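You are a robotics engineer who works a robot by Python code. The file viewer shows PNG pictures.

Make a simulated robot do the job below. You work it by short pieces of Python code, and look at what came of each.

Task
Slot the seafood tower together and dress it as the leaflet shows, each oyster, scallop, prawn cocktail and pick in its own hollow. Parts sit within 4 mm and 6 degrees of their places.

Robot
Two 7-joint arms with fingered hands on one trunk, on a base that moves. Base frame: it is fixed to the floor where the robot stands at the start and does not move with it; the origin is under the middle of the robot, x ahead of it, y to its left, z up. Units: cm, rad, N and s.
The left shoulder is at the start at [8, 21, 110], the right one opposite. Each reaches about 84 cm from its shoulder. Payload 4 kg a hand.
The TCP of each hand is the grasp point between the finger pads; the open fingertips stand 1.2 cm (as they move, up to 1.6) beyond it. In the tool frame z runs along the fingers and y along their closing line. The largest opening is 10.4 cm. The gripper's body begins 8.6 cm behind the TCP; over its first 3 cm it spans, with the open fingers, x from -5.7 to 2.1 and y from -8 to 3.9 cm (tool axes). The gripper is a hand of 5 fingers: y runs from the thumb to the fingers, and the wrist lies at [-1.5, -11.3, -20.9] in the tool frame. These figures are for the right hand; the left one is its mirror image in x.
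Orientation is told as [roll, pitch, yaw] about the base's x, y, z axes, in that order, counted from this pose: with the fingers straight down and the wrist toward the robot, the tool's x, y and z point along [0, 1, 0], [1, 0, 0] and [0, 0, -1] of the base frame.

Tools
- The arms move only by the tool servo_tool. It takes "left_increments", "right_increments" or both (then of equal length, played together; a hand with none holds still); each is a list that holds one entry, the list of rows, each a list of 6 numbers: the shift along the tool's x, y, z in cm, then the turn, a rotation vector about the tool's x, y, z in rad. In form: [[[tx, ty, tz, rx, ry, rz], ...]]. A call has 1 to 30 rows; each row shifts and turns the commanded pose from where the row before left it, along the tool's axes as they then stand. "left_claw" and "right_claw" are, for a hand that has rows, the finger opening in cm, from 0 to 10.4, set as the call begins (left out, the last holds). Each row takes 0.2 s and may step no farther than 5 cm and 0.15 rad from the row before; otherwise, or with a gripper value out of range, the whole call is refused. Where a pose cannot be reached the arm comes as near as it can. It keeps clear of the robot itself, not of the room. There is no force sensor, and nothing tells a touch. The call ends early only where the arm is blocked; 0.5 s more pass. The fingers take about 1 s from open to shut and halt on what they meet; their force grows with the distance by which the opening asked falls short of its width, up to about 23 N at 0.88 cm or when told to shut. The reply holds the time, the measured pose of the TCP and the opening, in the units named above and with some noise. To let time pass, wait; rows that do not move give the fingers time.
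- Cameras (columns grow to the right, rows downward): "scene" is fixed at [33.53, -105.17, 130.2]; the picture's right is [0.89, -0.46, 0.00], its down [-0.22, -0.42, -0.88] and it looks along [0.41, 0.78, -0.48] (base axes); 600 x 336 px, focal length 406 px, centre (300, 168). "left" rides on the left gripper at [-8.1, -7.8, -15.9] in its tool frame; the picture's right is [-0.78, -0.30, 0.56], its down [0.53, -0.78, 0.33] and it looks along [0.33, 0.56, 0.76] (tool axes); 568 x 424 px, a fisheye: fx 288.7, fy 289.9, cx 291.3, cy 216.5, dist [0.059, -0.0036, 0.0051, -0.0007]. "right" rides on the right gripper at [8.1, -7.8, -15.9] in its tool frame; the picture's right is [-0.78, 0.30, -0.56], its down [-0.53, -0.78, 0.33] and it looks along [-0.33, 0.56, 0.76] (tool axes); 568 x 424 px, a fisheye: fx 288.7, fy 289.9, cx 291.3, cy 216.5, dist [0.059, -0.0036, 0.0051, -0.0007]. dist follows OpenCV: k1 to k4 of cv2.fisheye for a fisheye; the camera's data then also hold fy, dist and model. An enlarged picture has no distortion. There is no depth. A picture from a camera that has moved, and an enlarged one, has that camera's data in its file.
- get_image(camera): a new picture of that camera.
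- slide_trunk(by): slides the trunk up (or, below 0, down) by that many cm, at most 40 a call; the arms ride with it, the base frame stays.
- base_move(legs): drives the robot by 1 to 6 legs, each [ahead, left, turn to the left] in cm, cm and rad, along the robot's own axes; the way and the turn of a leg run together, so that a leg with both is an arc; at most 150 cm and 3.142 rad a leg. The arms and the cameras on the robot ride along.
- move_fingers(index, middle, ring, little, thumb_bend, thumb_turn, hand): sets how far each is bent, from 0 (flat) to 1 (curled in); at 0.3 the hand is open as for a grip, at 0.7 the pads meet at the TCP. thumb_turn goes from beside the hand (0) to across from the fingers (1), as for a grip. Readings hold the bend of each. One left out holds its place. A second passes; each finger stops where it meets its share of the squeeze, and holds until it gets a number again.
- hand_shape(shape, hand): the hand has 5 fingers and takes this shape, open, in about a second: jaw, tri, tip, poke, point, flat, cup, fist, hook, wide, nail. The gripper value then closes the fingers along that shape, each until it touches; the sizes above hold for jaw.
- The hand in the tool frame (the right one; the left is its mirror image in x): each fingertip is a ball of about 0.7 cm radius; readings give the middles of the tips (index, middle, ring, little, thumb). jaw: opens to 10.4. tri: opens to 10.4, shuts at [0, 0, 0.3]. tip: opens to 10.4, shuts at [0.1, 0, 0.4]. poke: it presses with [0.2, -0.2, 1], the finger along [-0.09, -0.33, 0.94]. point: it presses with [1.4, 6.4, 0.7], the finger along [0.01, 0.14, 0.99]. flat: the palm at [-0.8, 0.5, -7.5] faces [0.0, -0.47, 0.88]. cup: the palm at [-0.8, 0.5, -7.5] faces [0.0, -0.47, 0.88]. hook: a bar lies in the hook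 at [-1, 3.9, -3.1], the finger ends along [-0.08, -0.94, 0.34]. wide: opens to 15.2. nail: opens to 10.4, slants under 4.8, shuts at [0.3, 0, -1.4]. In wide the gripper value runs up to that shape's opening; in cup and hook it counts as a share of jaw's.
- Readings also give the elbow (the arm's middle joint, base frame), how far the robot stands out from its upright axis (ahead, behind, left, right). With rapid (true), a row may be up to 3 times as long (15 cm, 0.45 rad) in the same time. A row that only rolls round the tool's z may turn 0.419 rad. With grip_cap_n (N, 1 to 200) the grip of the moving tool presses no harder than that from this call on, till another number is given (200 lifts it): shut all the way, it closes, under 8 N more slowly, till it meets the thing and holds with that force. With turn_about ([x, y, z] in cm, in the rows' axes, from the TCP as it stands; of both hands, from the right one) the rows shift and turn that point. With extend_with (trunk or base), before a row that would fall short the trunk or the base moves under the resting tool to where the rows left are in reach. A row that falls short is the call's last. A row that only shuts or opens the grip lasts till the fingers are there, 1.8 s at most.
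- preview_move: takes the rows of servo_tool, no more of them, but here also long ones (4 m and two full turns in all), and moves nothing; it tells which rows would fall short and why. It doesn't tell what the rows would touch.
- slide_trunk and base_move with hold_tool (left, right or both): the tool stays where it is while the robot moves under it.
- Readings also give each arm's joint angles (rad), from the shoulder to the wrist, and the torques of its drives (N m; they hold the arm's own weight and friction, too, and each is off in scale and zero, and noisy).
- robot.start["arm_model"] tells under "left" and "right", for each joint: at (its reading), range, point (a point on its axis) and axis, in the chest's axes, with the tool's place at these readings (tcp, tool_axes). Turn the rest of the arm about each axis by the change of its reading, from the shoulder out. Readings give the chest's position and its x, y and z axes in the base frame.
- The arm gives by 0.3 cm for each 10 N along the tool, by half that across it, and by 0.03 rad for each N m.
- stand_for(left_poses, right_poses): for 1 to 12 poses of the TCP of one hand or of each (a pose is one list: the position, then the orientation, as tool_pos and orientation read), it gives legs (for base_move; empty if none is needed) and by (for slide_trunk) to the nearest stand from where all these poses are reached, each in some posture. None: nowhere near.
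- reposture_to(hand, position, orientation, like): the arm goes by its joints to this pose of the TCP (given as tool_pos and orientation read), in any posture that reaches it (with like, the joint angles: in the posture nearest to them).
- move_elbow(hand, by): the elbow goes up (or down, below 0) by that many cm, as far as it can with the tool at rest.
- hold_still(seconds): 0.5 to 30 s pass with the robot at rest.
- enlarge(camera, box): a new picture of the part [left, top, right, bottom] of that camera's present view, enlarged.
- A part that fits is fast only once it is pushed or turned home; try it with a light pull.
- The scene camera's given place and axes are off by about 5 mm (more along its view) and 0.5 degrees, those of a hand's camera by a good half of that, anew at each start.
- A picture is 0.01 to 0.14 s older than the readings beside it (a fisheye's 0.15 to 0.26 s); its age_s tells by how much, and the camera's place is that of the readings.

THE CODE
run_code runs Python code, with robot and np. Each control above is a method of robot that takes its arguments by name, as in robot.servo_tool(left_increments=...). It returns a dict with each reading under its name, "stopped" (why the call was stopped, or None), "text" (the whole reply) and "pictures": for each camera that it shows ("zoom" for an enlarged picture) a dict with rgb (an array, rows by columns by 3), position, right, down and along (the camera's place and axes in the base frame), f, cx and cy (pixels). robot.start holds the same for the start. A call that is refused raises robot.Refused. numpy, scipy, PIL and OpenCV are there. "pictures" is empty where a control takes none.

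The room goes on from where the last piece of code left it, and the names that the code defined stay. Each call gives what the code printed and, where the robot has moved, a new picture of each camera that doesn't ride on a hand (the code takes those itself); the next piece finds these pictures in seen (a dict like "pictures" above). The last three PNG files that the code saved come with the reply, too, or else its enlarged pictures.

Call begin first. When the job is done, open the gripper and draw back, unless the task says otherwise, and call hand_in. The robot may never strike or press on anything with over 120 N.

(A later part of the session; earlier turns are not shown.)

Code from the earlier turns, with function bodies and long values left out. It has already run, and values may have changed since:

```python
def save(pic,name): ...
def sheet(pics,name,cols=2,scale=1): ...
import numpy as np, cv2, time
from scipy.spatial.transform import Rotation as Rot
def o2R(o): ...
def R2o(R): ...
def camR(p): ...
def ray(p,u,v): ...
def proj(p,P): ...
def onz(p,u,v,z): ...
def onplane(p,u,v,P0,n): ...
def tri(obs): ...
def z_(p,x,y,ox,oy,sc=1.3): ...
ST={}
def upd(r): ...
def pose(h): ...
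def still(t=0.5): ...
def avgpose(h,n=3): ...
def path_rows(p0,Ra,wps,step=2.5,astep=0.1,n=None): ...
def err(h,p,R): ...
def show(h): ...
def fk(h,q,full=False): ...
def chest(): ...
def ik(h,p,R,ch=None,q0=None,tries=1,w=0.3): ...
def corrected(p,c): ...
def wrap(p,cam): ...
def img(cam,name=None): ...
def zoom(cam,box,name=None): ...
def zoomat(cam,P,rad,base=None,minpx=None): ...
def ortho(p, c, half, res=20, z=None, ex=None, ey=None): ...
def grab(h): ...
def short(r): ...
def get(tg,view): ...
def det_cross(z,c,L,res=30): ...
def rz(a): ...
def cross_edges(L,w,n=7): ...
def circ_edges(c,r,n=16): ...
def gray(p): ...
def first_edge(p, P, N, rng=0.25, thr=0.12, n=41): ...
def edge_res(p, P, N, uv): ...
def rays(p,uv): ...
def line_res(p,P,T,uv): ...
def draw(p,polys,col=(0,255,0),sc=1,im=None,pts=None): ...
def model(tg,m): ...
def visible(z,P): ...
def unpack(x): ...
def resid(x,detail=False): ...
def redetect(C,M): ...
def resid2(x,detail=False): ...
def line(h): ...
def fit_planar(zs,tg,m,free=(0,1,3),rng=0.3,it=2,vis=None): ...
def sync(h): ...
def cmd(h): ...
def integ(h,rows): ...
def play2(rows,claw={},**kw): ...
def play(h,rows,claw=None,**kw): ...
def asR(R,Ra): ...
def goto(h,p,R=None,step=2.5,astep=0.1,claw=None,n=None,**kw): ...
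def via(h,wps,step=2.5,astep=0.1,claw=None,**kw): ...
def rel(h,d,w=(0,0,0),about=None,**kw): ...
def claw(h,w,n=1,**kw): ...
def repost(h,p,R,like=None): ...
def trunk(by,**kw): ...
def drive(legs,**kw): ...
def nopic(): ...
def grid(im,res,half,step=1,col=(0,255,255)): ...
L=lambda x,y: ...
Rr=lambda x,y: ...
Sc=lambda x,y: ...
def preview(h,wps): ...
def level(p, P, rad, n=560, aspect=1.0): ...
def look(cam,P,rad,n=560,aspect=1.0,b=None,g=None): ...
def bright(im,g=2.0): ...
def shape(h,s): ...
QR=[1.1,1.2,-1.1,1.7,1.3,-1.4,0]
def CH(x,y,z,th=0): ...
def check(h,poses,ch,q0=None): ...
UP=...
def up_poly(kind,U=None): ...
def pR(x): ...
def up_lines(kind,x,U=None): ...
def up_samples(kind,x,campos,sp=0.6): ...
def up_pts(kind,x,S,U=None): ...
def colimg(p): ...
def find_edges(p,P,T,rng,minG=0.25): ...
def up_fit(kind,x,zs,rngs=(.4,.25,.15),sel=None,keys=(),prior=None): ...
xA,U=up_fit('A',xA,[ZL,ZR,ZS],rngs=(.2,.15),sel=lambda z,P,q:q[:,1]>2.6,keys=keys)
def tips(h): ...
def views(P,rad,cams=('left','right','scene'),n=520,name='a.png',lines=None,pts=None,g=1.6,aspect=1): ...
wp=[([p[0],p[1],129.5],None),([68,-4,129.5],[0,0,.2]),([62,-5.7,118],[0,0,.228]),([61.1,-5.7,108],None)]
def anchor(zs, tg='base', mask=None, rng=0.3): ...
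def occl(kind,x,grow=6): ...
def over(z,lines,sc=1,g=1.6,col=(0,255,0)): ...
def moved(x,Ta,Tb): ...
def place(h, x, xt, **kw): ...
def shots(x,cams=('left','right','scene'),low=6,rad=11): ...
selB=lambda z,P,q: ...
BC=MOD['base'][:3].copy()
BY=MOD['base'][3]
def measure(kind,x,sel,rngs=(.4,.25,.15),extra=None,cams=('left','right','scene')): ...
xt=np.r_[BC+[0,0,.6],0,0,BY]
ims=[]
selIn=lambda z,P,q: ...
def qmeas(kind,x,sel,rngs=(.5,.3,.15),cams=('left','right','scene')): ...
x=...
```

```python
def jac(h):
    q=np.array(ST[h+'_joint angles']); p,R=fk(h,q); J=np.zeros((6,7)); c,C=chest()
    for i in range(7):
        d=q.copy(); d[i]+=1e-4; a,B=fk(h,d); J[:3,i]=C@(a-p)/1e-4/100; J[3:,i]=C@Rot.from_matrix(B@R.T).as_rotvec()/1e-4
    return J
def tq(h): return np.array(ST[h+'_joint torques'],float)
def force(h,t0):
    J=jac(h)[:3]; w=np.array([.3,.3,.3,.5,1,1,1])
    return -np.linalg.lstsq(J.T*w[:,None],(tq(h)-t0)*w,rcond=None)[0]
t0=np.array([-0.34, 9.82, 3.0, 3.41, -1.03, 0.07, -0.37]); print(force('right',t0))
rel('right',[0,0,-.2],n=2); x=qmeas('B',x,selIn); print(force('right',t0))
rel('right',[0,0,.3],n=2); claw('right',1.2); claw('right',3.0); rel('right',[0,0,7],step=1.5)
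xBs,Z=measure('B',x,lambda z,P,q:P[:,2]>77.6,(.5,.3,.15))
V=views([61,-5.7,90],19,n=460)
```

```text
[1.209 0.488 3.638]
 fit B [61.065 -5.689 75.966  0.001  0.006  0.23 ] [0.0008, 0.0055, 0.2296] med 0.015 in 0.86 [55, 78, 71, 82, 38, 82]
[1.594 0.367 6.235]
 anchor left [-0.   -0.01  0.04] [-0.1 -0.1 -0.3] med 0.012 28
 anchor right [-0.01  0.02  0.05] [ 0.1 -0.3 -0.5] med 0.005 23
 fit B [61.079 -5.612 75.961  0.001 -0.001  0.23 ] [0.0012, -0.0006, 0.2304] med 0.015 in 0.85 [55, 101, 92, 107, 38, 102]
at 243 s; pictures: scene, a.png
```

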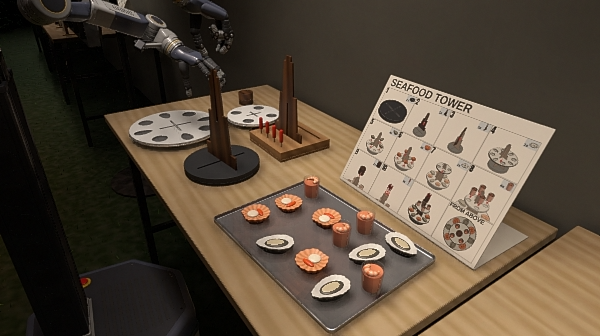

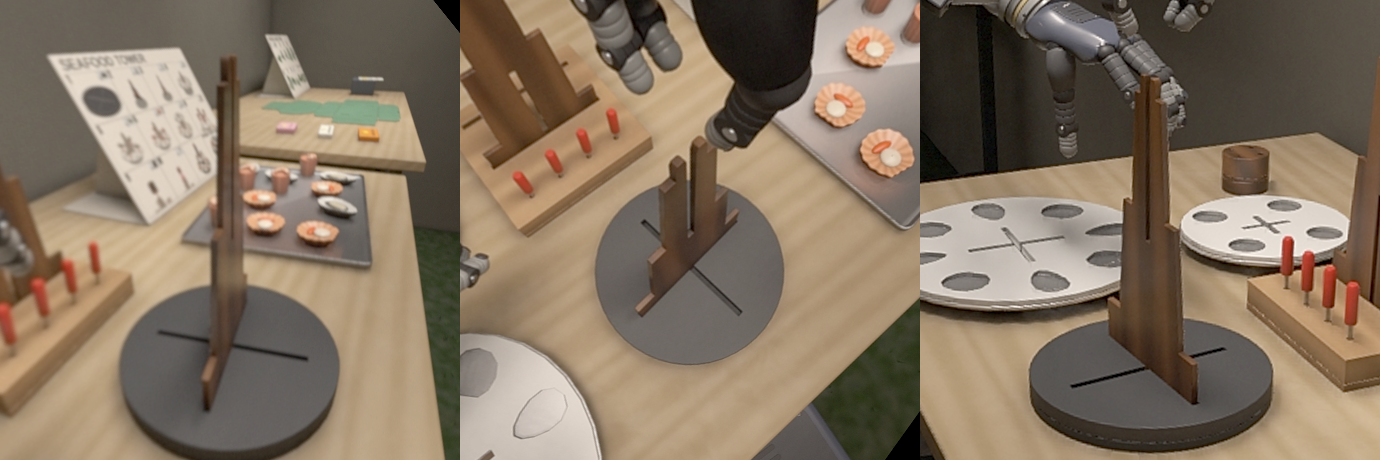

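```python
goto('right',[60,-22,108],[0,-.1,.228]); goto('left',[52,8,95],[0,-.4,0.15]); still()
xBs,Z=measure('B',xBs,lambda z,P,q:P[:,2]>77.6,(.3,.15)); print(rz(-BY)@(xBs[:3]-BC))
x2,U=up_fit('B',xBs,sum(Z,[]),rngs=(.15,),sel=lambda z,P,q:P[:,2]>77.6,keys=['w0','s','w1','w2','w3','w4']); print({k:round(float(v),3) for k,v in U.items()})
ims=[]
for cam in('left','right'):
  for sg in(1,-1):
    q=look(cam,BC+rz(BY)@[0,sg*7.4,0.3],1.5,380,.8,g=2.0); ims.append(q)
sheet(ims,'a.png',4)
```

```text
anchor left [-0.04 -0.06  0.07] [ 0.5 -0.9 -0.4] med 0.001 15
 anchor right [0.02 0.03 0.02] [-0.3  0.4 -0.5] med 0.007 15
 fit B [61.072 -5.645 75.971 -0.     0.002  0.229] [-0.0, 0.0022, 0.2286] med 0.027 in 0.84 [61, 108, 87, 103, 38, 102]
[-0.004  0.062 -1.392]
 fit B [61.067 -5.654 75.983 -0.     0.002  0.229] [-0.0003, 0.0018, 0.2292] med 0.016 in 0.84 [61, 108, 88, 104, 38, 102]
{'w0': 7.412, 'h1': 4.95, 'w1': 5.202, 'h2': 15.45, 'w2': 4.327, 'w3': 2.828, 'h3': 25.35, 'w4': 2.17, 'w5': 1.25, 'h4': 26.9, 't': 0.285, 's': 0.395, 'hs': 13.15, 'hb': 0.0, 'w6': 1.25}
at 250 s; pictures: scene, a.png
```

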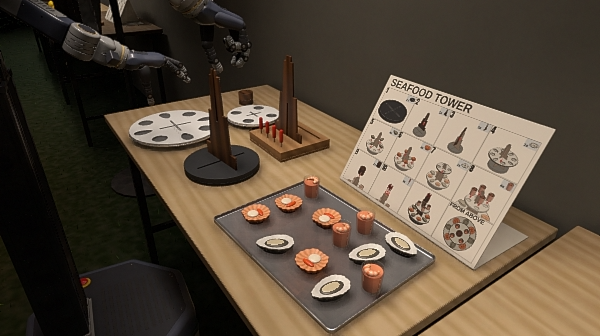

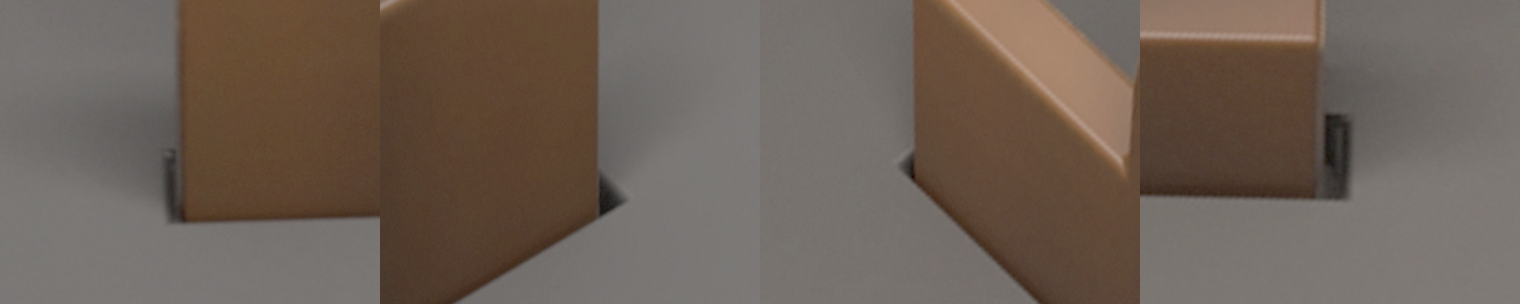

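```python
UP.update(s=0.385)
via('left',[([52,18,108],None),([62,30,120],[0,-.1,-.7])],step=3); goto('right',[68,-18,128],[0,0,.9],step=3,astep=.12)
trunk(-14); shape('right','tip'); claw('right',6.2)
gA=xA[:3]+pR(xA)@[0,0,25.0]; print(gA); YA=.118+np.pi/2
wp=[([78,-8,114],[0,0,YA]),(gA+[0,0,9],None),(gA+[0,0,3],None)]
if preview('right',wp+[(gA,None)]):
    via('right',wp,step=2); goto('left',[70,22,103],[0,-.25,-.6]); still(); show('right'); print(ST['right_fingertips'],err('right',*cmd('right')))
    Zs=[zoomat('left',[84.5,0,94],10),zoomat('right',[84.5,0,94],10),zoom('scene',[230,45,370,123])]
    xA2=up_fit('A',xA,Zs,rngs=(.4,.25,.15),sel=lambda z,P,q:q[:,1]>2.6)
    V=views(gA+[0,0,1],5,pts=tips('right')[[0,4]])
```

```text
['left'] stopped=None left hand out of reach, approached as far as the arm can: row 11 (row 11: joint 2, 5 at its end (1 is at the shoulder); short by 1.9 cm and 0.087 rad)
  off cmd left [5.51 6.68 6.43] [ 0.047  0.163 -0.458] resync
Traceback (most recent call last):
  File "code40", line 3, in <module>
    via('left',[([52,18,108],None),([62,30,120],[0,-.1,-.7])],step=3); goto('right',[68,-18,128],[0,0,.9],step=3,astep=.12)
    ~~~^^^^^^^^^^^^^^^^^^^^^^^^^^^^^^^^^^^^^^^^^^^^^^^^^^^^^^^^^^^^^^
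RuntimeError: stopped: short
at 253 s; pictures: scene
```

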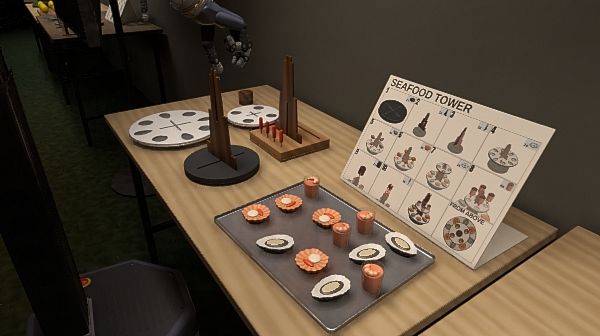

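```python
show('left')
def pre_rows(h,rows):
    if len(rows)>30: return True
    r=robot.preview_move(**{h+'_increments':[rows]})
    if 'every row' in r['text']: return True
    raise RuntimeError('PREVIEW '+' | '.join(l for l in r['text'].split('\n') if 'fingertips' not in l))
def via(h,wps,step=2.5,astep=0.1,claw=None,n=None,**kw):
    p0,Ra=cmd(h); W=[]; Rl=Ra
    for p,R in wps: Rl=asR(R,Rl); W.append((np.array(p,float),Rl))
    rows=path_rows(p0,Ra,W,step,astep,n)
    if np.abs(np.array(rows)[:,:3]).sum()>3 or np.abs(np.array(rows)[:,3:]).sum()>0.1: pre_rows(h,rows if len(rows)<=30 else path_rows(p0,Ra,W,10,.35))
    r=play(h,rows,claw,**kw)
    if r['stopped']: raise RuntimeError('stopped: %s'%r['stopped'])
    return err(h,*W[-1])
def goto(h,p,R=None,**kw): return via(h,[(p,R)],**kw)
def good(h,p,R,ch=None):
    return ik(h,p,asR(R,None),ch,q0=QR)
q=good('left',[62,32,122],[0,-.1,-.7]); print(q)
repost('left',[62,32,122],[0,-.1,-.7],q[0]); show('left')
goto('right',[68,-18,128],[0,0,.9],step=3,astep=.12)
trunk(-14); shape('right','tip'); claw('right',6.2)
gA=xA[:3]+pR(xA)@[0,0,25.0]; print(gA); YA=.118+np.pi/2
wp=[([78,-8,114],[0,0,YA]),(gA+[0,0,9],None),(gA+[0,0,3],None)]
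if preview('right',wp+[(gA,None)]):
    via('right',wp,step=2); goto('left',[70,22,103],[0,-.25,-.6]); still(); show('right'); print(ST['right_fingertips'],err('right',*cmd('right')))
    Zs=[zoomat('left',[84.5,0,94],10),zoomat('right',[84.5,0,94],10),zoom('scene',[230,45,370,123])]
    xA2=up_fit('A',xA,Zs,rngs=(.4,.25,.15),sel=lambda z,P,q:q[:,1]>2.6)
    V=views(gA+[0,0,1],5,pts=tips('right')[[0,4]])
```

```text
left pos [56.49, 23.32, 113.57] ori [0.033, -0.265, -0.247] open 10.38 q [-1.475, -1.154, 0.623, 2.409, 2.843, 0.888, -1.925] elb [26.97, 54.69, 135.29]
(array([ 1.538,  0.73 , -1.18 ,  2.091,  1.238, -1.542, -0.444]), 0.0, 0.33, array([ 29.749,  46.512, 122.894]))
repost None 
left pos [62.11, 32.07, 122.06] ori [-0.001, -0.099, -0.702] open 10.38 q [1.55, 0.747, -1.189, 2.091, 1.258, -1.532, -0.443] elb [29.45, 46.78, 123.14]
trunk None  [23.07, 6.0, 131.81]
[ 84.862  -0.05  100.66 ]
right preview: every row is in reach
right pos [84.83, -0.0, 103.81] ori [-0.001, 0.002, 1.689] open 6.09 q [0.201, 1.45, -1.578, 0.532, 2.161, -1.351, -1.464] elb [59.86, -23.0, 128.16]
[[0.0, 3.78, 0.39], [-0.84, -0.37, -4.68], [-2.47, -0.73, -5.48], [-3.72, -0.85, -6.04], [0.03, -3.82, 0.3]] (array([ 0.032, -0.05 , -0.15 ]), array([ 0.002,  0.001, -0.   ]))
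 fit A [84.336 -0.033 75.749  0.001  0.023  0.118] [0.0007, 0.0226, 0.1184] med 0.013 in 0.91 [82, 83, 78]
at 274 s; pictures: scene, a.png
```

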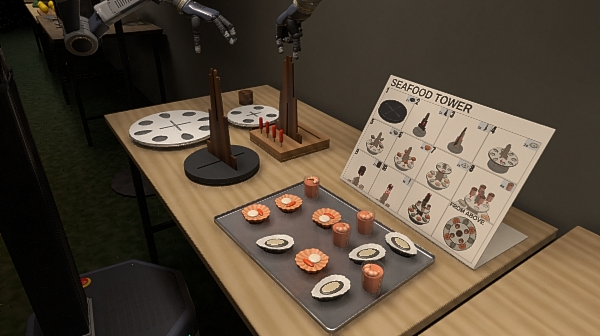

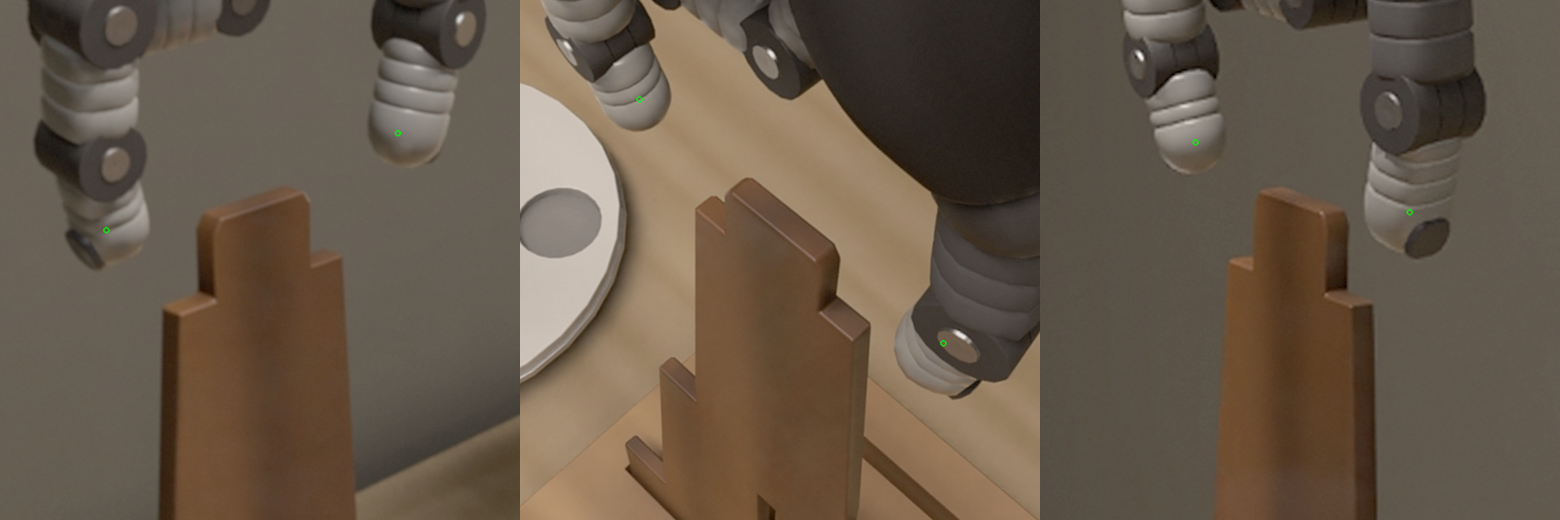

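```python
xA=xA2; gA=xA[:3]+pR(xA)@[0,0,24.9]; print(gA)
goto('right',gA,step=1); claw('right',5.0); 
print(claw('right',0,grip_cap_n=5)); still(); print(claw('right',0,grip_cap_n=14)); still()
print(ST['right_opening'],ST['right_fingertips'],err('right',*cmd('right')))
V=views(gA+[0,0,.5],4.5,pts=tips('right')[[0,4]])
```

```text
[ 84.898   0.016 100.643]
4.08
3.91
3.91 [[0.09, 2.63, 0.39], [-0.93, -0.27, -5.87], [-2.52, -0.47, -6.5], [-3.65, -0.55, -6.99], [-0.02, -2.82, 0.3]] (array([ 0.138,  0.026, -0.197]), array([-0.   ,  0.001, -0.   ]))
at 279 s; pictures: scene, a.png
```

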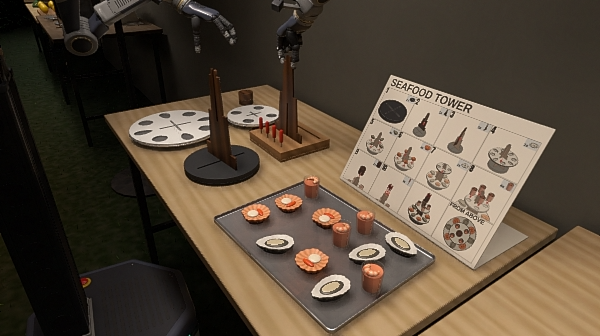

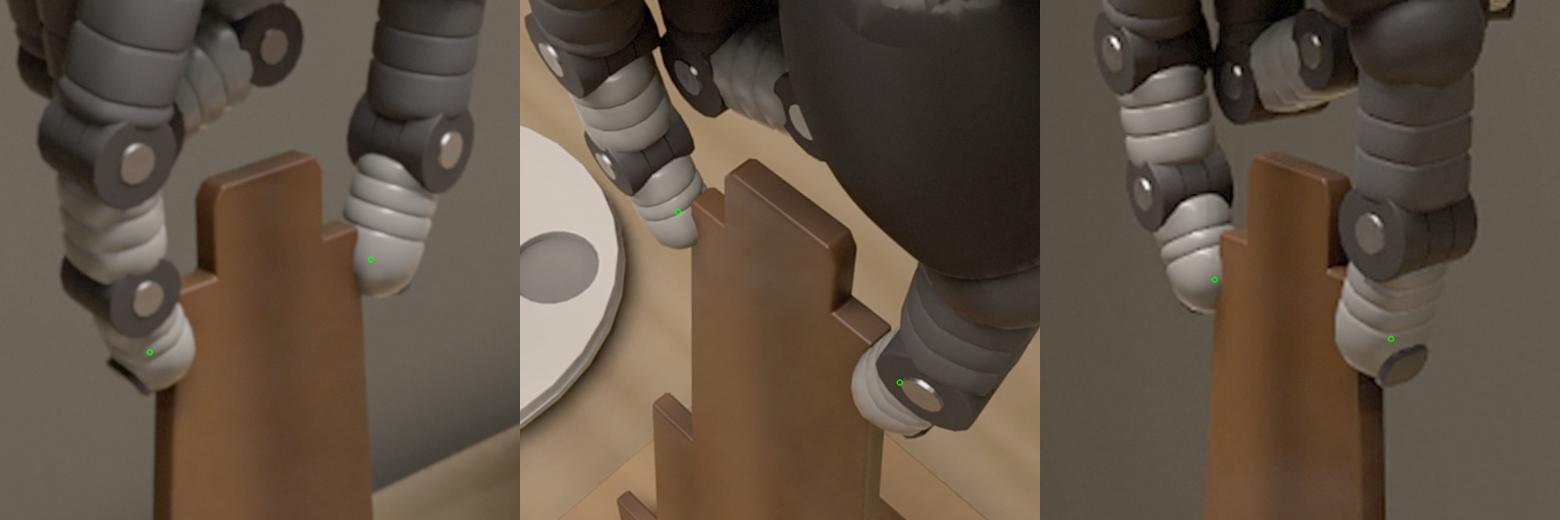

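```python
rel('right',[0,0,1.0],step=0.25); still(); print(ST['right_opening'])
rel('right',[0,0,3.0],step=0.5); still(1); print(ST['right_opening'],ST['right_fingertips'])
Zs=[zoomat('left',[84.5,0,93],14),zoomat('right',[84.5,0,92],10),zoom('scene',[195,35,405,153])]
x=up_fit('A',xA+[0.3,0,4,0,-.012,0],Zs,rngs=(.8,.5,.3,.15),sel=lambda z,P,q:q[:,1]<22)
still(2); Zs=[zoomat('left',[84.5,0,93],14),zoomat('right',[84.5,0,92],10),zoom('scene',[195,35,405,153])]
x=up_fit('A',x,Zs,rngs=(.3,.15),sel=lambda z,P,q:q[:,1]<22)
sheet([over(z,up_lines('A',x)) for z in Zs],'a.png',3)
```

```text
3.72
3.73 [[0.08, 2.61, 0.44], [-0.93, -0.27, -5.87], [-2.5, -0.45, -6.66], [-3.7, -0.46, -7.11], [0.13, -2.76, 0.24]]
 fit A [84.465 -0.187 79.669  0.     0.014  0.106] [0.0, 0.0145, 0.1063] med 0.030 in 0.64 [112, 108, 117]
 fit A [84.444 -0.216 79.663 -0.001  0.016  0.11 ] [-0.0013, 0.0161, 0.1096] med 0.027 in 0.68 [112, 102, 116]
at 286 s; pictures: scene, a.png
```

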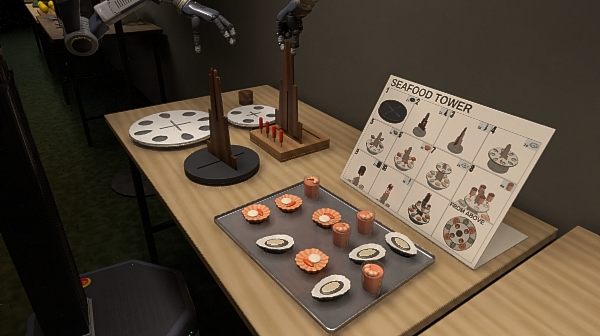

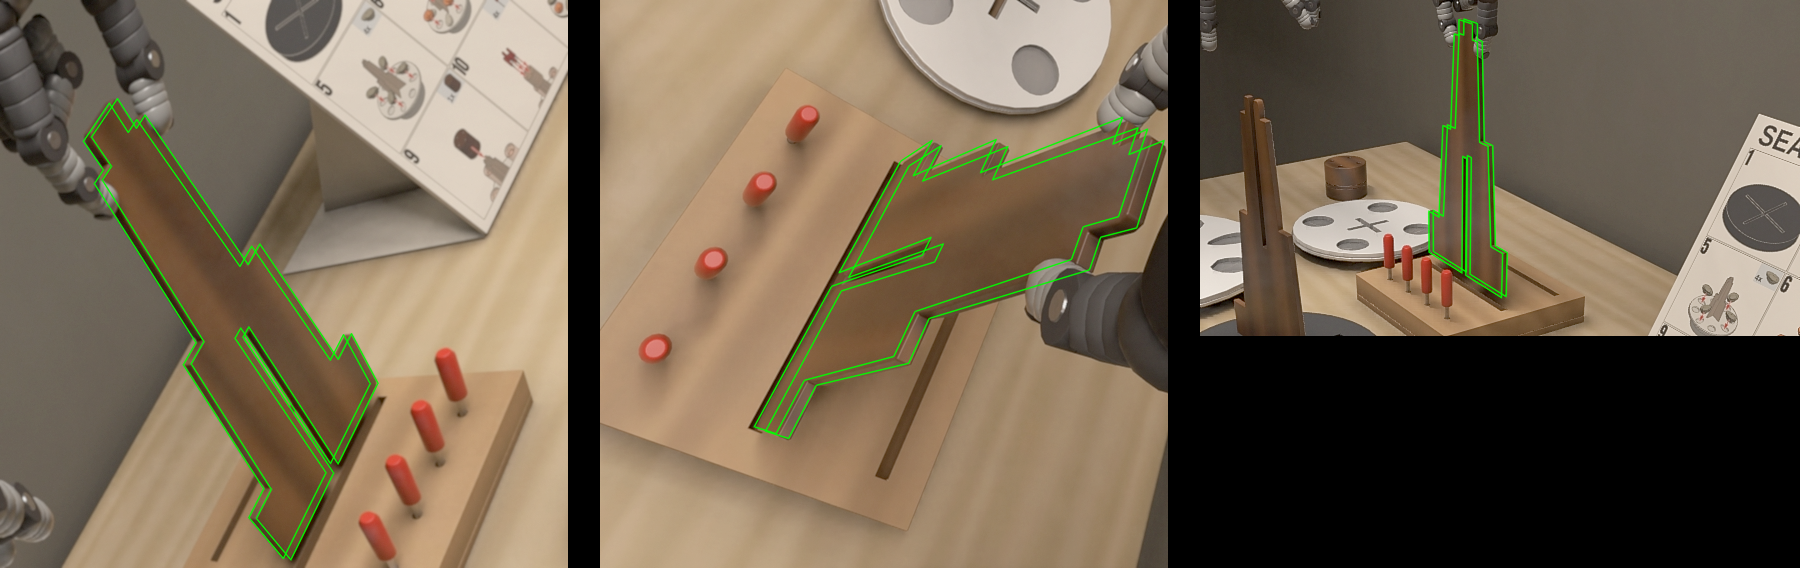

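```python
T0=cmd('right'); xrel=x.copy()
goto('left',[62,30,106],[0,-.25,-.6]); trunk(13.5); xrel=x+np.r_[cmd('right')[0]-T0[0],0,0,0]; T0=cmd('right'); p=T0[0]
wp=[([p[0]-2,p[1],127],None),([74,-4,131],[0,0,1.0]),([61.1,-5.7,131],[0,0,.228+.008])]
preview('right',wp); show('right')
```

```text
trunk None  [23.31, 5.95, 145.11]
right preview: every row is in reach
right pos [84.8, -0.11, 118.32] ori [-0.001, 0.002, 1.689] open 3.73 q [0.202, 1.471, -1.592, 0.538, 2.182, -1.358, -1.456] elb [59.68, -23.05, 142.07]
at 291 s; pictures: scene
```

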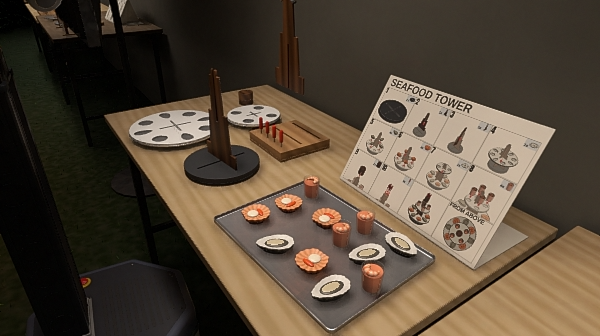

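```python
via('right',wp[:1],step=1.2); via('right',wp[1:2],step=1.2,astep=.05); via('right',wp[2:],step=1.0,astep=.05); still(); show('right')
print(good('left',[64,16,104],[0,-.5,-.5]))
goto('left',[64,18,104],[0,-.5,-.5]); still(); show('left')
x=moved(xrel,T0,cmd('right')); print(x)
V=views([61,-5.7,108],16,n=520)
preview('right',[([61.1,-5.7,115],None),([61.1,-5.7,100.8],None)])
```

```text
right pos [61.09, -5.65, 131.13] ori [0.005, -0.003, 0.242] open 3.73 q [0.794, 1.421, -1.126, 2.293, 1.134, -1.737, 1.077] elb [50.17, -37.37, 140.22]
(array([ 1.322,  0.957, -2.497,  1.865, -0.934, -0.556,  1.794]), 0.01, 0.07, array([ 36.133,  52.055, 129.15 ]))
left pos [64.04, 17.9, 103.96] ori [-0.007, -0.494, -0.492] open 10.38 q [1.428, -0.679, -0.644, 1.869, 0.801, -1.216, -1.689] elb [27.0, 7.15, 122.83]
[ 60.859  -5.24  106.02    0.001   0.017  -1.343]
right preview: every row is in reach
at 304 s; pictures: scene, a.png
```

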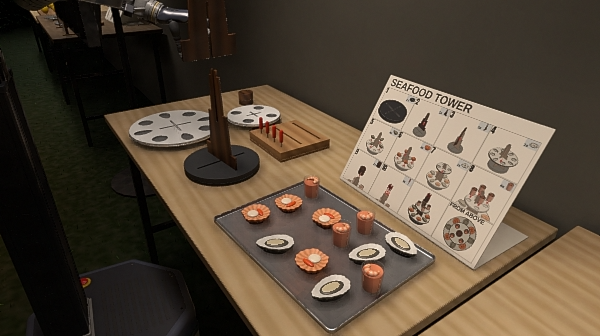

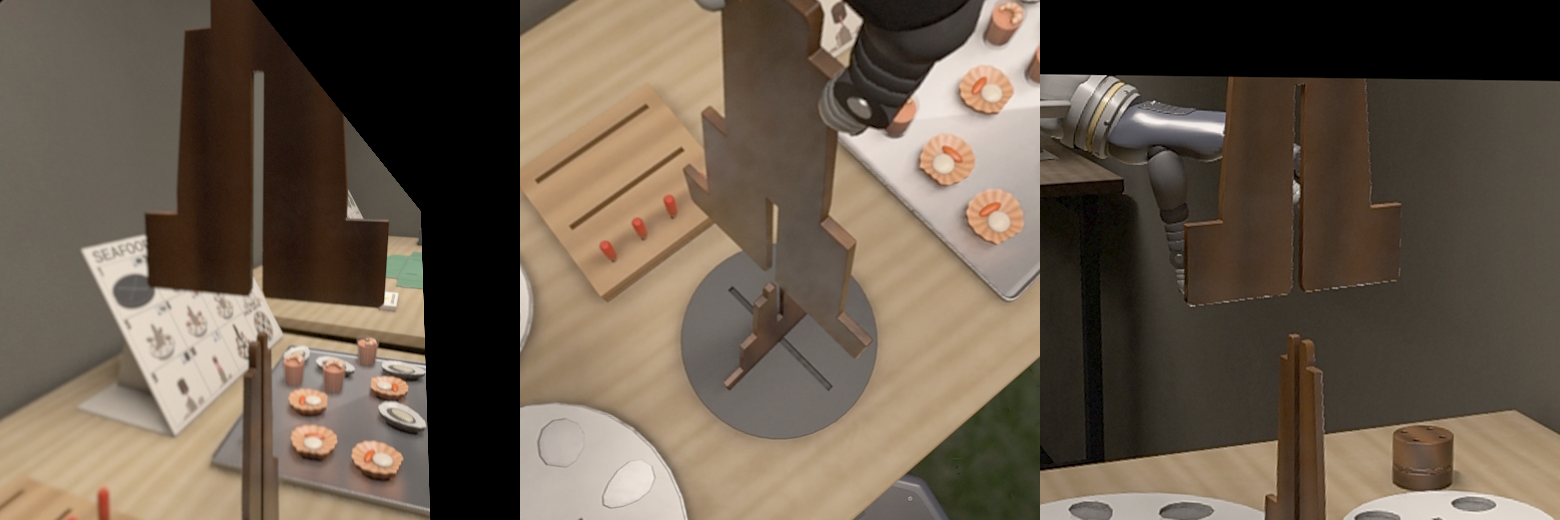

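```python
goto('left',[58,17,101],[0,-.55,-.1]); still(); show('left'); AY=BY-np.pi/2
def both(x,rngs=(.6,.4,.25,.15),pic=False):
    still(); Zs=[]; mid=x[:3]+[0,0,2]
    for c in('left','right','scene'):
        b=img(c)
        for P,r in ((mid,9),(x[:3]+[0,0,13],9),(BC+[0,0,17],9)):
            if c=='right' and P[2]>x[2]+10: P=x[:3]+[0,0,17]; r=7
            z=zoomat(c,P,r*(.8 if c=='scene' else 1),b)
            if z is not None: Zs.append(z)
    mB=occl('B',xBs,5)
    def front(z,P,xo,kind):   # hidden by the other upright?
        n=pR(xo)[:,0]; return occl(kind,xo,4)(z,P)|(np.sign((P-xo[:3])@n)==np.sign((z['position']-xo[:3])@n))&(np.abs((P-xo[:3])@n)>.6)
    xa=up_fit('A',x,Zs,rngs=rngs,sel=lambda z,P,q:(q[:,1]<22)&(P[:,2]>77.6)&front(z,P,xBs,'B'))
    xb=up_fit('B',xBs,Zs,rngs=(.3,.15),sel=lambda z,P,q:(P[:,2]>77.6)&front(z,P,xa,'A'))
    def off(zz):
        a=xa[:3]+pR(xa)[:,2]*(zz-xa[2]); b=xb[:3]+pR(xb)[:,2]*(zz-xb[2]); return (rz(-BY)@(a-b))[:2].round(3)
    print('  A-B at A bottom',off(xa[2]),'at B top',off(102.9),'at A slot top',off(xa[2]+13.1),'yaw',round(xa[5]-AY,4),'z',round(xa[2],2))
    if pic:
        sel=[next(z for z in Zs if z['cam']==c) for c in('left','right','scene')]
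        sheet([draw(z,up_lines('B',xb),(255,255,0),im=over(z,up_lines('A',xa))) for z in sel],'a.png',3)
    else: nopic()
    return xa,xb
x,xb=both(x,(.9,.6,.4,.25,.15),True)
```

```text
left pos [58.01, 16.82, 101.0] ori [0.001, -0.549, -0.096] open 10.38 q [1.358, -1.038, -0.302, 1.822, 1.264, -0.946, -2.22] elb [24.94, 0.93, 131.33]
 fit A [ 60.989  -5.864 105.906   0.     -0.008  -1.343] [0.0004, -0.0085, -1.3432] med 0.016 in 0.80 [16, 106, 110, 70, 66, 66]
 fit B [61.084 -5.515 76.084  0.006 -0.002  0.226] [0.0056, -0.0021, 0.2264] med 0.035 in 0.60 [79, 65, 43, 63, 6, 68]
  A-B at A bottom [-0.109 -0.152] at B top [-0.114 -0.194] at A slot top [-0.087  0.032] yaw -0.0003 z 105.91
at 307 s; pictures: scene, a.png
```

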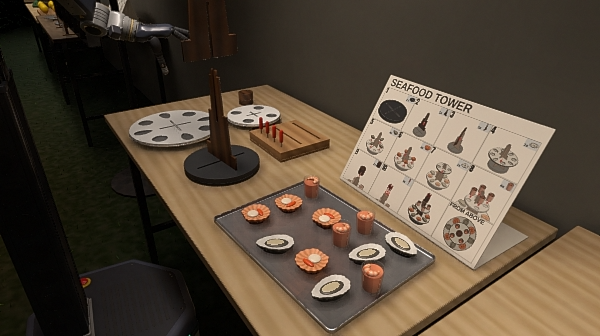

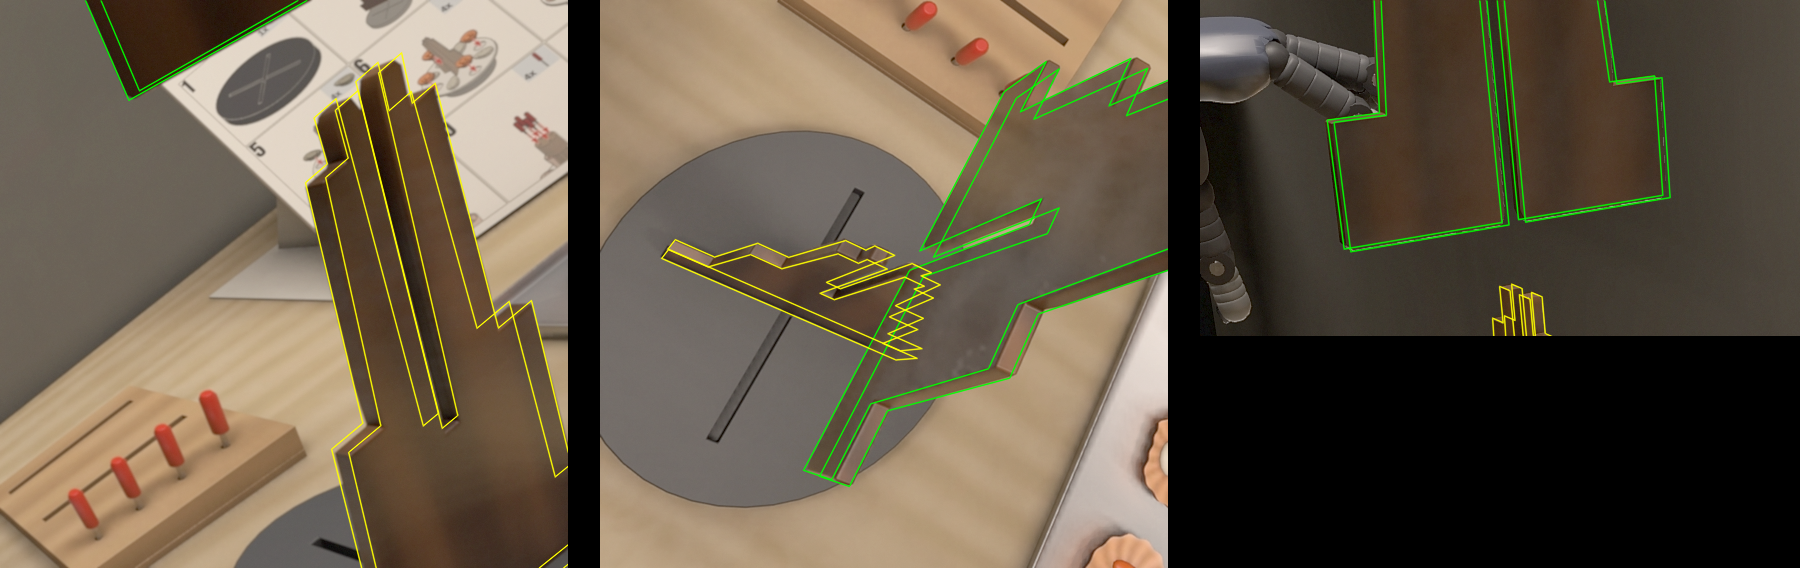

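```python
goto('left',[58,16,104],[0,-.7,-.25])
xt=np.r_[xBs[:2],103.4,0,0,AY]; xc=x.copy(); xc[:2]=xBs[:2]+(rz(BY)@[-.1,-.17,0])[:2]
place('right',xc,xt,step=.8); x,xb=both(xt)
V=views([61.08,-5.65,103],2.5,n=520,g=1.9)
```

```text
fit A [ 60.949  -5.359 103.342  -0.006   0.02   -1.337] [-0.0065, 0.0204, -1.3368] med 0.024 in 0.67 [116, 37, 105, 108, 75, 54, 55]
 fit B [60.989 -5.571 75.965  0.006  0.002  0.236] [0.0056, 0.0017, 0.2361] med 0.018 in 0.83 [46, 82, 50, 28, 55, 20, 68]
  A-B at A bottom [-0.039  0.368] at B top [-0.041  0.374] at A slot top [0.025 0.174] yaw 0.0061 z 103.34
at 311 s; pictures: scene, none.png, a.png
```

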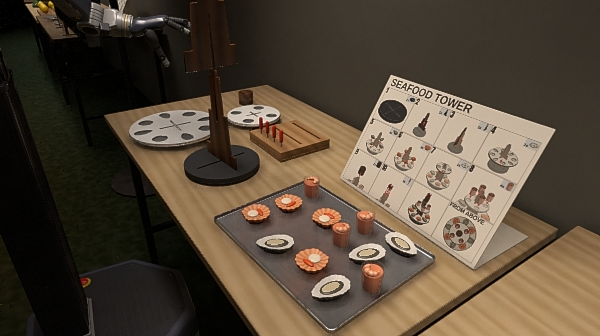

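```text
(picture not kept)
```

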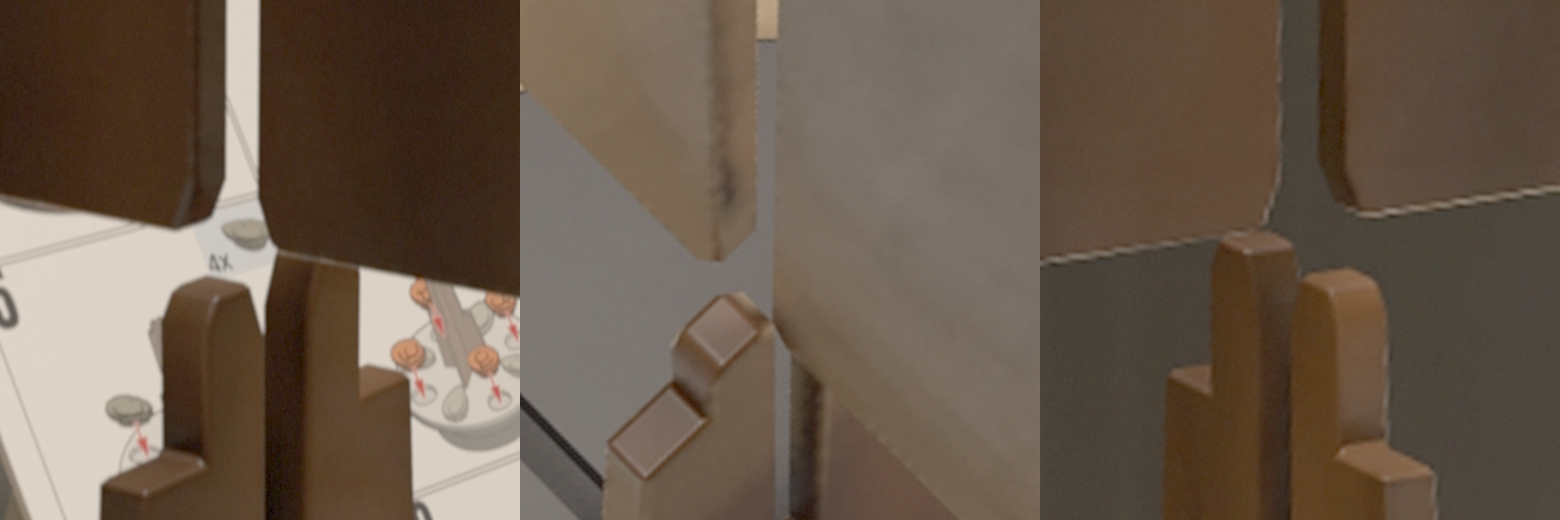

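```python
def corr(x,xb,z,gain=1.0,tg=1.0):
    b=xb[:3]+pR(xb)[:,2]*(x[2]-xb[2]); xt=np.r_[b[:2],z,x[3:5]*(1-tg),AY]
    xt[:2]=x[:2]+gain*(xt[:2]-x[:2]); place('right',x,xt,n=3); return xt
still(1); x,xb=both(x)
xt=corr(x,xb,103.3,1,.6); x,xb=both(xt)
xt=corr(x,xb,103.2,.8,.5); x,xb=both(xt)
V=views([61.08,-5.65,103],2.5,n=440,g=1.9)
```

```text
fit A [ 61.201  -5.243 103.422   0.012   0.016  -1.337] [0.0117, 0.0164, -1.3374] med 0.010 in 0.90 [117, 36, 104, 106, 75, 66, 60]
 fit B [60.997 -5.561 75.957  0.005  0.002  0.236] [0.0053, 0.0016, 0.236] med 0.018 in 0.83 [47, 82, 56, 26, 48, 20, 68]
  A-B at A bottom [0.226 0.408] at B top [0.233 0.414] at A slot top [0.053 0.262] yaw 0.0055 z 103.42
 fit A [ 61.075  -5.334 103.213   0.006   0.02   -1.336] [0.0057, 0.0197, -1.336] med 0.022 in 0.65 [116, 40, 103, 105, 73, 65, 60]
 fit B [61.055 -5.503 76.004  0.007 -0.001  0.231] [0.0068, -0.0012, 0.2305] med 0.027 in 0.68 [46, 82, 59, 36, 60, 19, 68]
  A-B at A bottom [0.09  0.346] at B top [0.091 0.35 ] at A slot top [0.032 0.178] yaw 0.0069 z 103.21
 fit A [ 61.155  -5.641 103.212   0.006   0.009  -1.346] [0.0057, 0.0094, -1.346] med 0.017 in 0.84 [115, 35, 104, 109, 74, 66, 60]
 fit B [61.051 -5.589 75.953  0.002  0.     0.235] [0.0023, 0.0001, 0.2349] med 0.016 in 0.79 [46, 82, 63, 40, 65, 20, 68]
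  A-B at A bottom [ 0.085 -0.011] at B top [ 0.086 -0.009] at A slot top [ 0.007 -0.104] yaw -0.0031 z 103.21
at 315 s; pictures: scene, none.png, a.png
```

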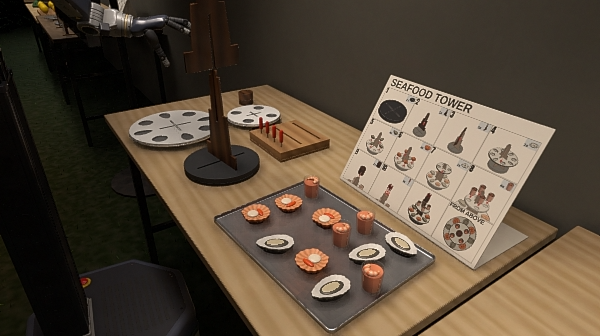

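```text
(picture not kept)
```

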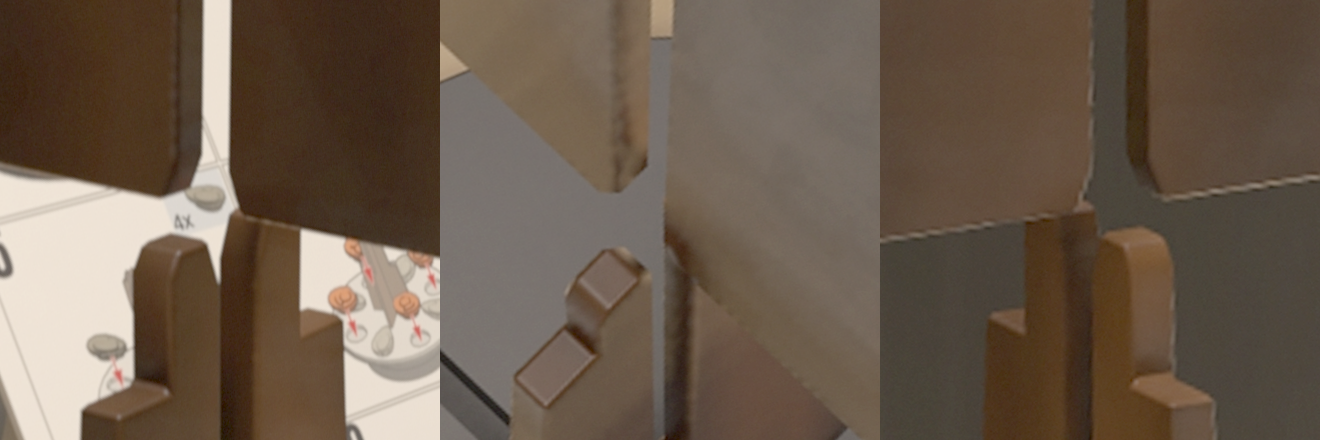

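```python
def descend(h,dz,stp=0.5,sub=0.25,lim=3.0,quiet=False):
    t0=tq(h); out=[]
    n=int(np.ceil(dz/stp-1e-6))
    for i in range(n):
        rel(h,[0,0,-dz/n],step=sub); F=force(h,t0); out.append(F.round(1).tolist())
        if i==0 and F[2]<lim: t0=tq(h)
        if F[2]>lim: print('contact after',round((i+1)*dz/n,2),out); return False
    if not quiet: print(out)
    return True
rel('right',rz(BY)@[-.06,0,0],n=1)
ok=descend('right',2.0,.4,.2); x,xb=both(x-[0,0,2,0,0,0])
V=views([61.08,-5.65,102],3.5,n=440,g=1.9)
```

```text
contact after 0.4 [[-2.9, -1.3, 4.6]]
 fit A [ 61.311  -5.704 102.018   0.024  -0.017  -1.341] [0.0244, -0.0171, -1.3412] med 0.036 in 0.63 [65, 24, 97, 100, 74, 28, 41]
 fit B [61.097 -5.587 76.061  0.003 -0.003  0.229] [0.0035, -0.0027, 0.2295] med 0.026 in 0.74 [56, 78, 62, 38, 63, 29, 67]
  A-B at A bottom [ 0.251 -0.073] at B top [ 0.231 -0.055] at A slot top [-0.035  0.196] yaw 0.0017 z 102.02
at 316 s; pictures: scene, none.png, a.png
```

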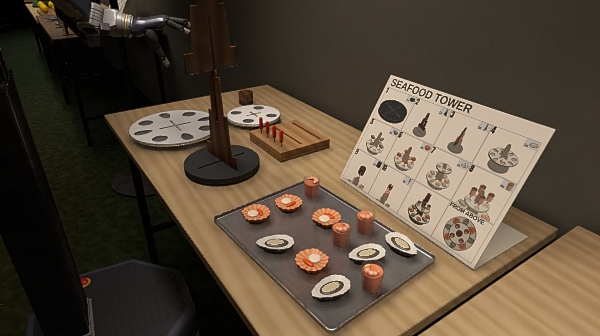

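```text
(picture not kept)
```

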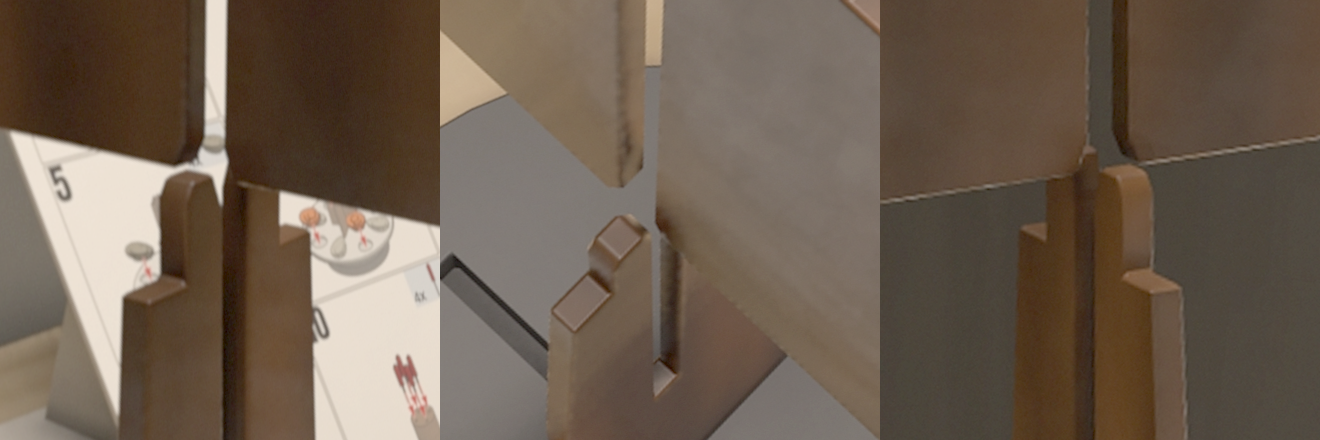

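```python
def descend(h,dz,stp=0.5,sub=0.25,lim=3.0,skip=1):
    t0=tq(h); out=[]; n=int(np.ceil(dz/stp-1e-6))
    for i in range(n):
        rel(h,[0,0,-dz/n],step=sub); F=force(h,t0); out.append(F.round(1).tolist())
        if i<skip and F[2]<8: t0=tq(h); continue
        if F[2]>lim: print('contact after',round((i+1)*dz/n,2),out); return (i+1)*dz/n
    print(out); return dz
x=np.r_[xBs[:2],102.8,0.005,0.009,AY]
d=descend('right',2.0,.4,.2); x,xb=both(x-[0,0,d,0,0,0])
V=views([61.08,-5.65,102],3.5,n=440,g=1.9)
```

```text
[[-1.1, -0.5, 2.4], [1.2, 0.4, -1.8], [0.6, 0.1, -1.1], [1.3, 0.3, -2.4], [1.3, 0.4, -2.1]]
 fit A [ 60.858  -5.564 100.86   -0.005   0.014  -1.352] [-0.0051, 0.0136, -1.3517] med 0.021 in 0.74 [61, 30, 100, 107, 84, 63, 56, 20]
 fit B [61.018 -5.446 76.057  0.011 -0.     0.228] [0.0105, -0.0002, 0.2284] med 0.025 in 0.69 [54, 74, 55, 30, 51, 27, 65]
  A-B at A bottom [-0.177  0.182] at B top [-0.167  0.176] at A slot top [-0.109  0.141] yaw -0.0088 z 100.86
at 321 s; pictures: scene, none.png, a.png
```

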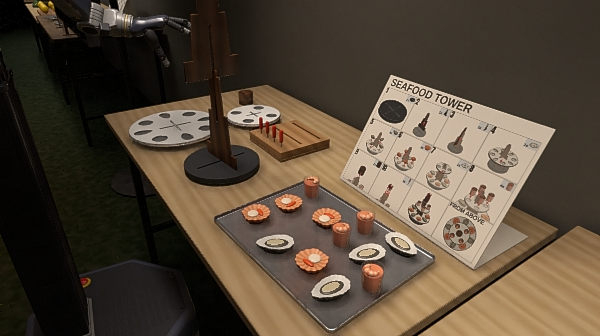

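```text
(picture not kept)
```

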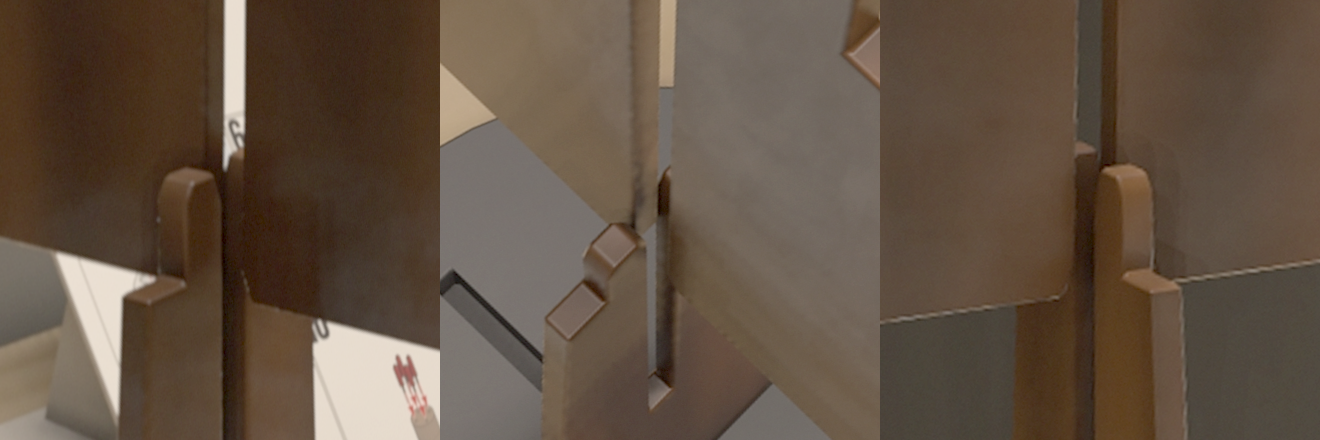

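```python
d=descend('right',5.4,.9,.3,lim=3.5); x,xb=both(x-[0,0,d,0,0,0])
if d>5.3:
    d=descend('right',5.4,.9,.3,lim=3.5); x,xb=both(x-[0,0,d,0,0,0])
show('right')
V=views([61.08,-5.65,96],9,n=480,g=1.9)
```

```text
[[-2.6, -1.3, 4.2], [1.4, 0.5, -2.1], [2.9, 1.5, -4.3], [2.7, 0.9, -4.2], [1.5, 0.2, -2.2], [3.1, 1.3, -3.7]]
 fit A [60.717 -5.691 95.543 -0.005  0.011 -1.356] [-0.0052, 0.0114, -1.356] med 0.016 in 0.87 [72, 98, 55, 94, 101, 88, 64, 53, 50]
 fit B [61.059 -5.655 75.994  0.     0.003  0.231] [0.0001, 0.0026, 0.2306] med 0.014 in 0.89 [54, 31, 55, 50, 34, 50, 37, 2, 46]
  A-B at A bottom [-0.393  0.043] at B top [-0.375 -0.041] at A slot top [-0.361 -0.106] yaw -0.0131 z 95.54
[[0.7, -0.2, -1.0], [-0.4, -0.1, 1.0], [0.8, 0.2, -0.6], [0.5, -0.1, -0.4], [1.3, 0.4, -1.6], [1.1, 0.4, -1.3]]
 fit A [60.697 -5.765 90.133 -0.008  0.013 -1.342] [-0.008, 0.0134, -1.3421] med 0.020 in 0.85 [60, 82, 72, 94, 98, 95, 64, 58, 76]
 fit B [61.045 -5.635 75.998  0.007  0.004  0.23 ] [0.0073, 0.0043, 0.2299] med 0.016 in 0.84 [33, 15, 34, 45, 35, 45, 32, 10, 26]
  A-B at A bottom [-0.43   0.055] at B top [-0.382 -0.023] at A slot top [-0.381 -0.025] yaw 0.0008 z 90.13
right pos [61.16, -5.87, 115.35] ori [-0.005, 0.006, 0.222] open 3.88 q [0.991, 1.108, -1.829, 2.262, 0.487, -1.382, 1.103] elb [44.16, -38.64, 132.14]
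at 334 s; pictures: scene, none.png, a.png
```

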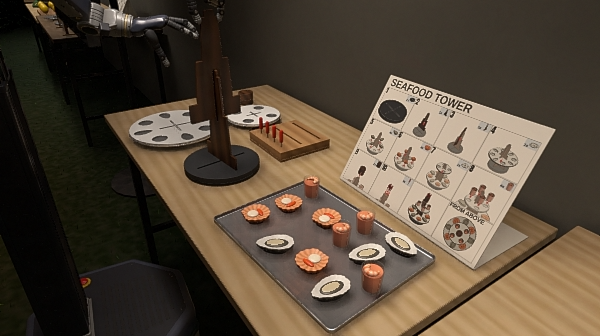

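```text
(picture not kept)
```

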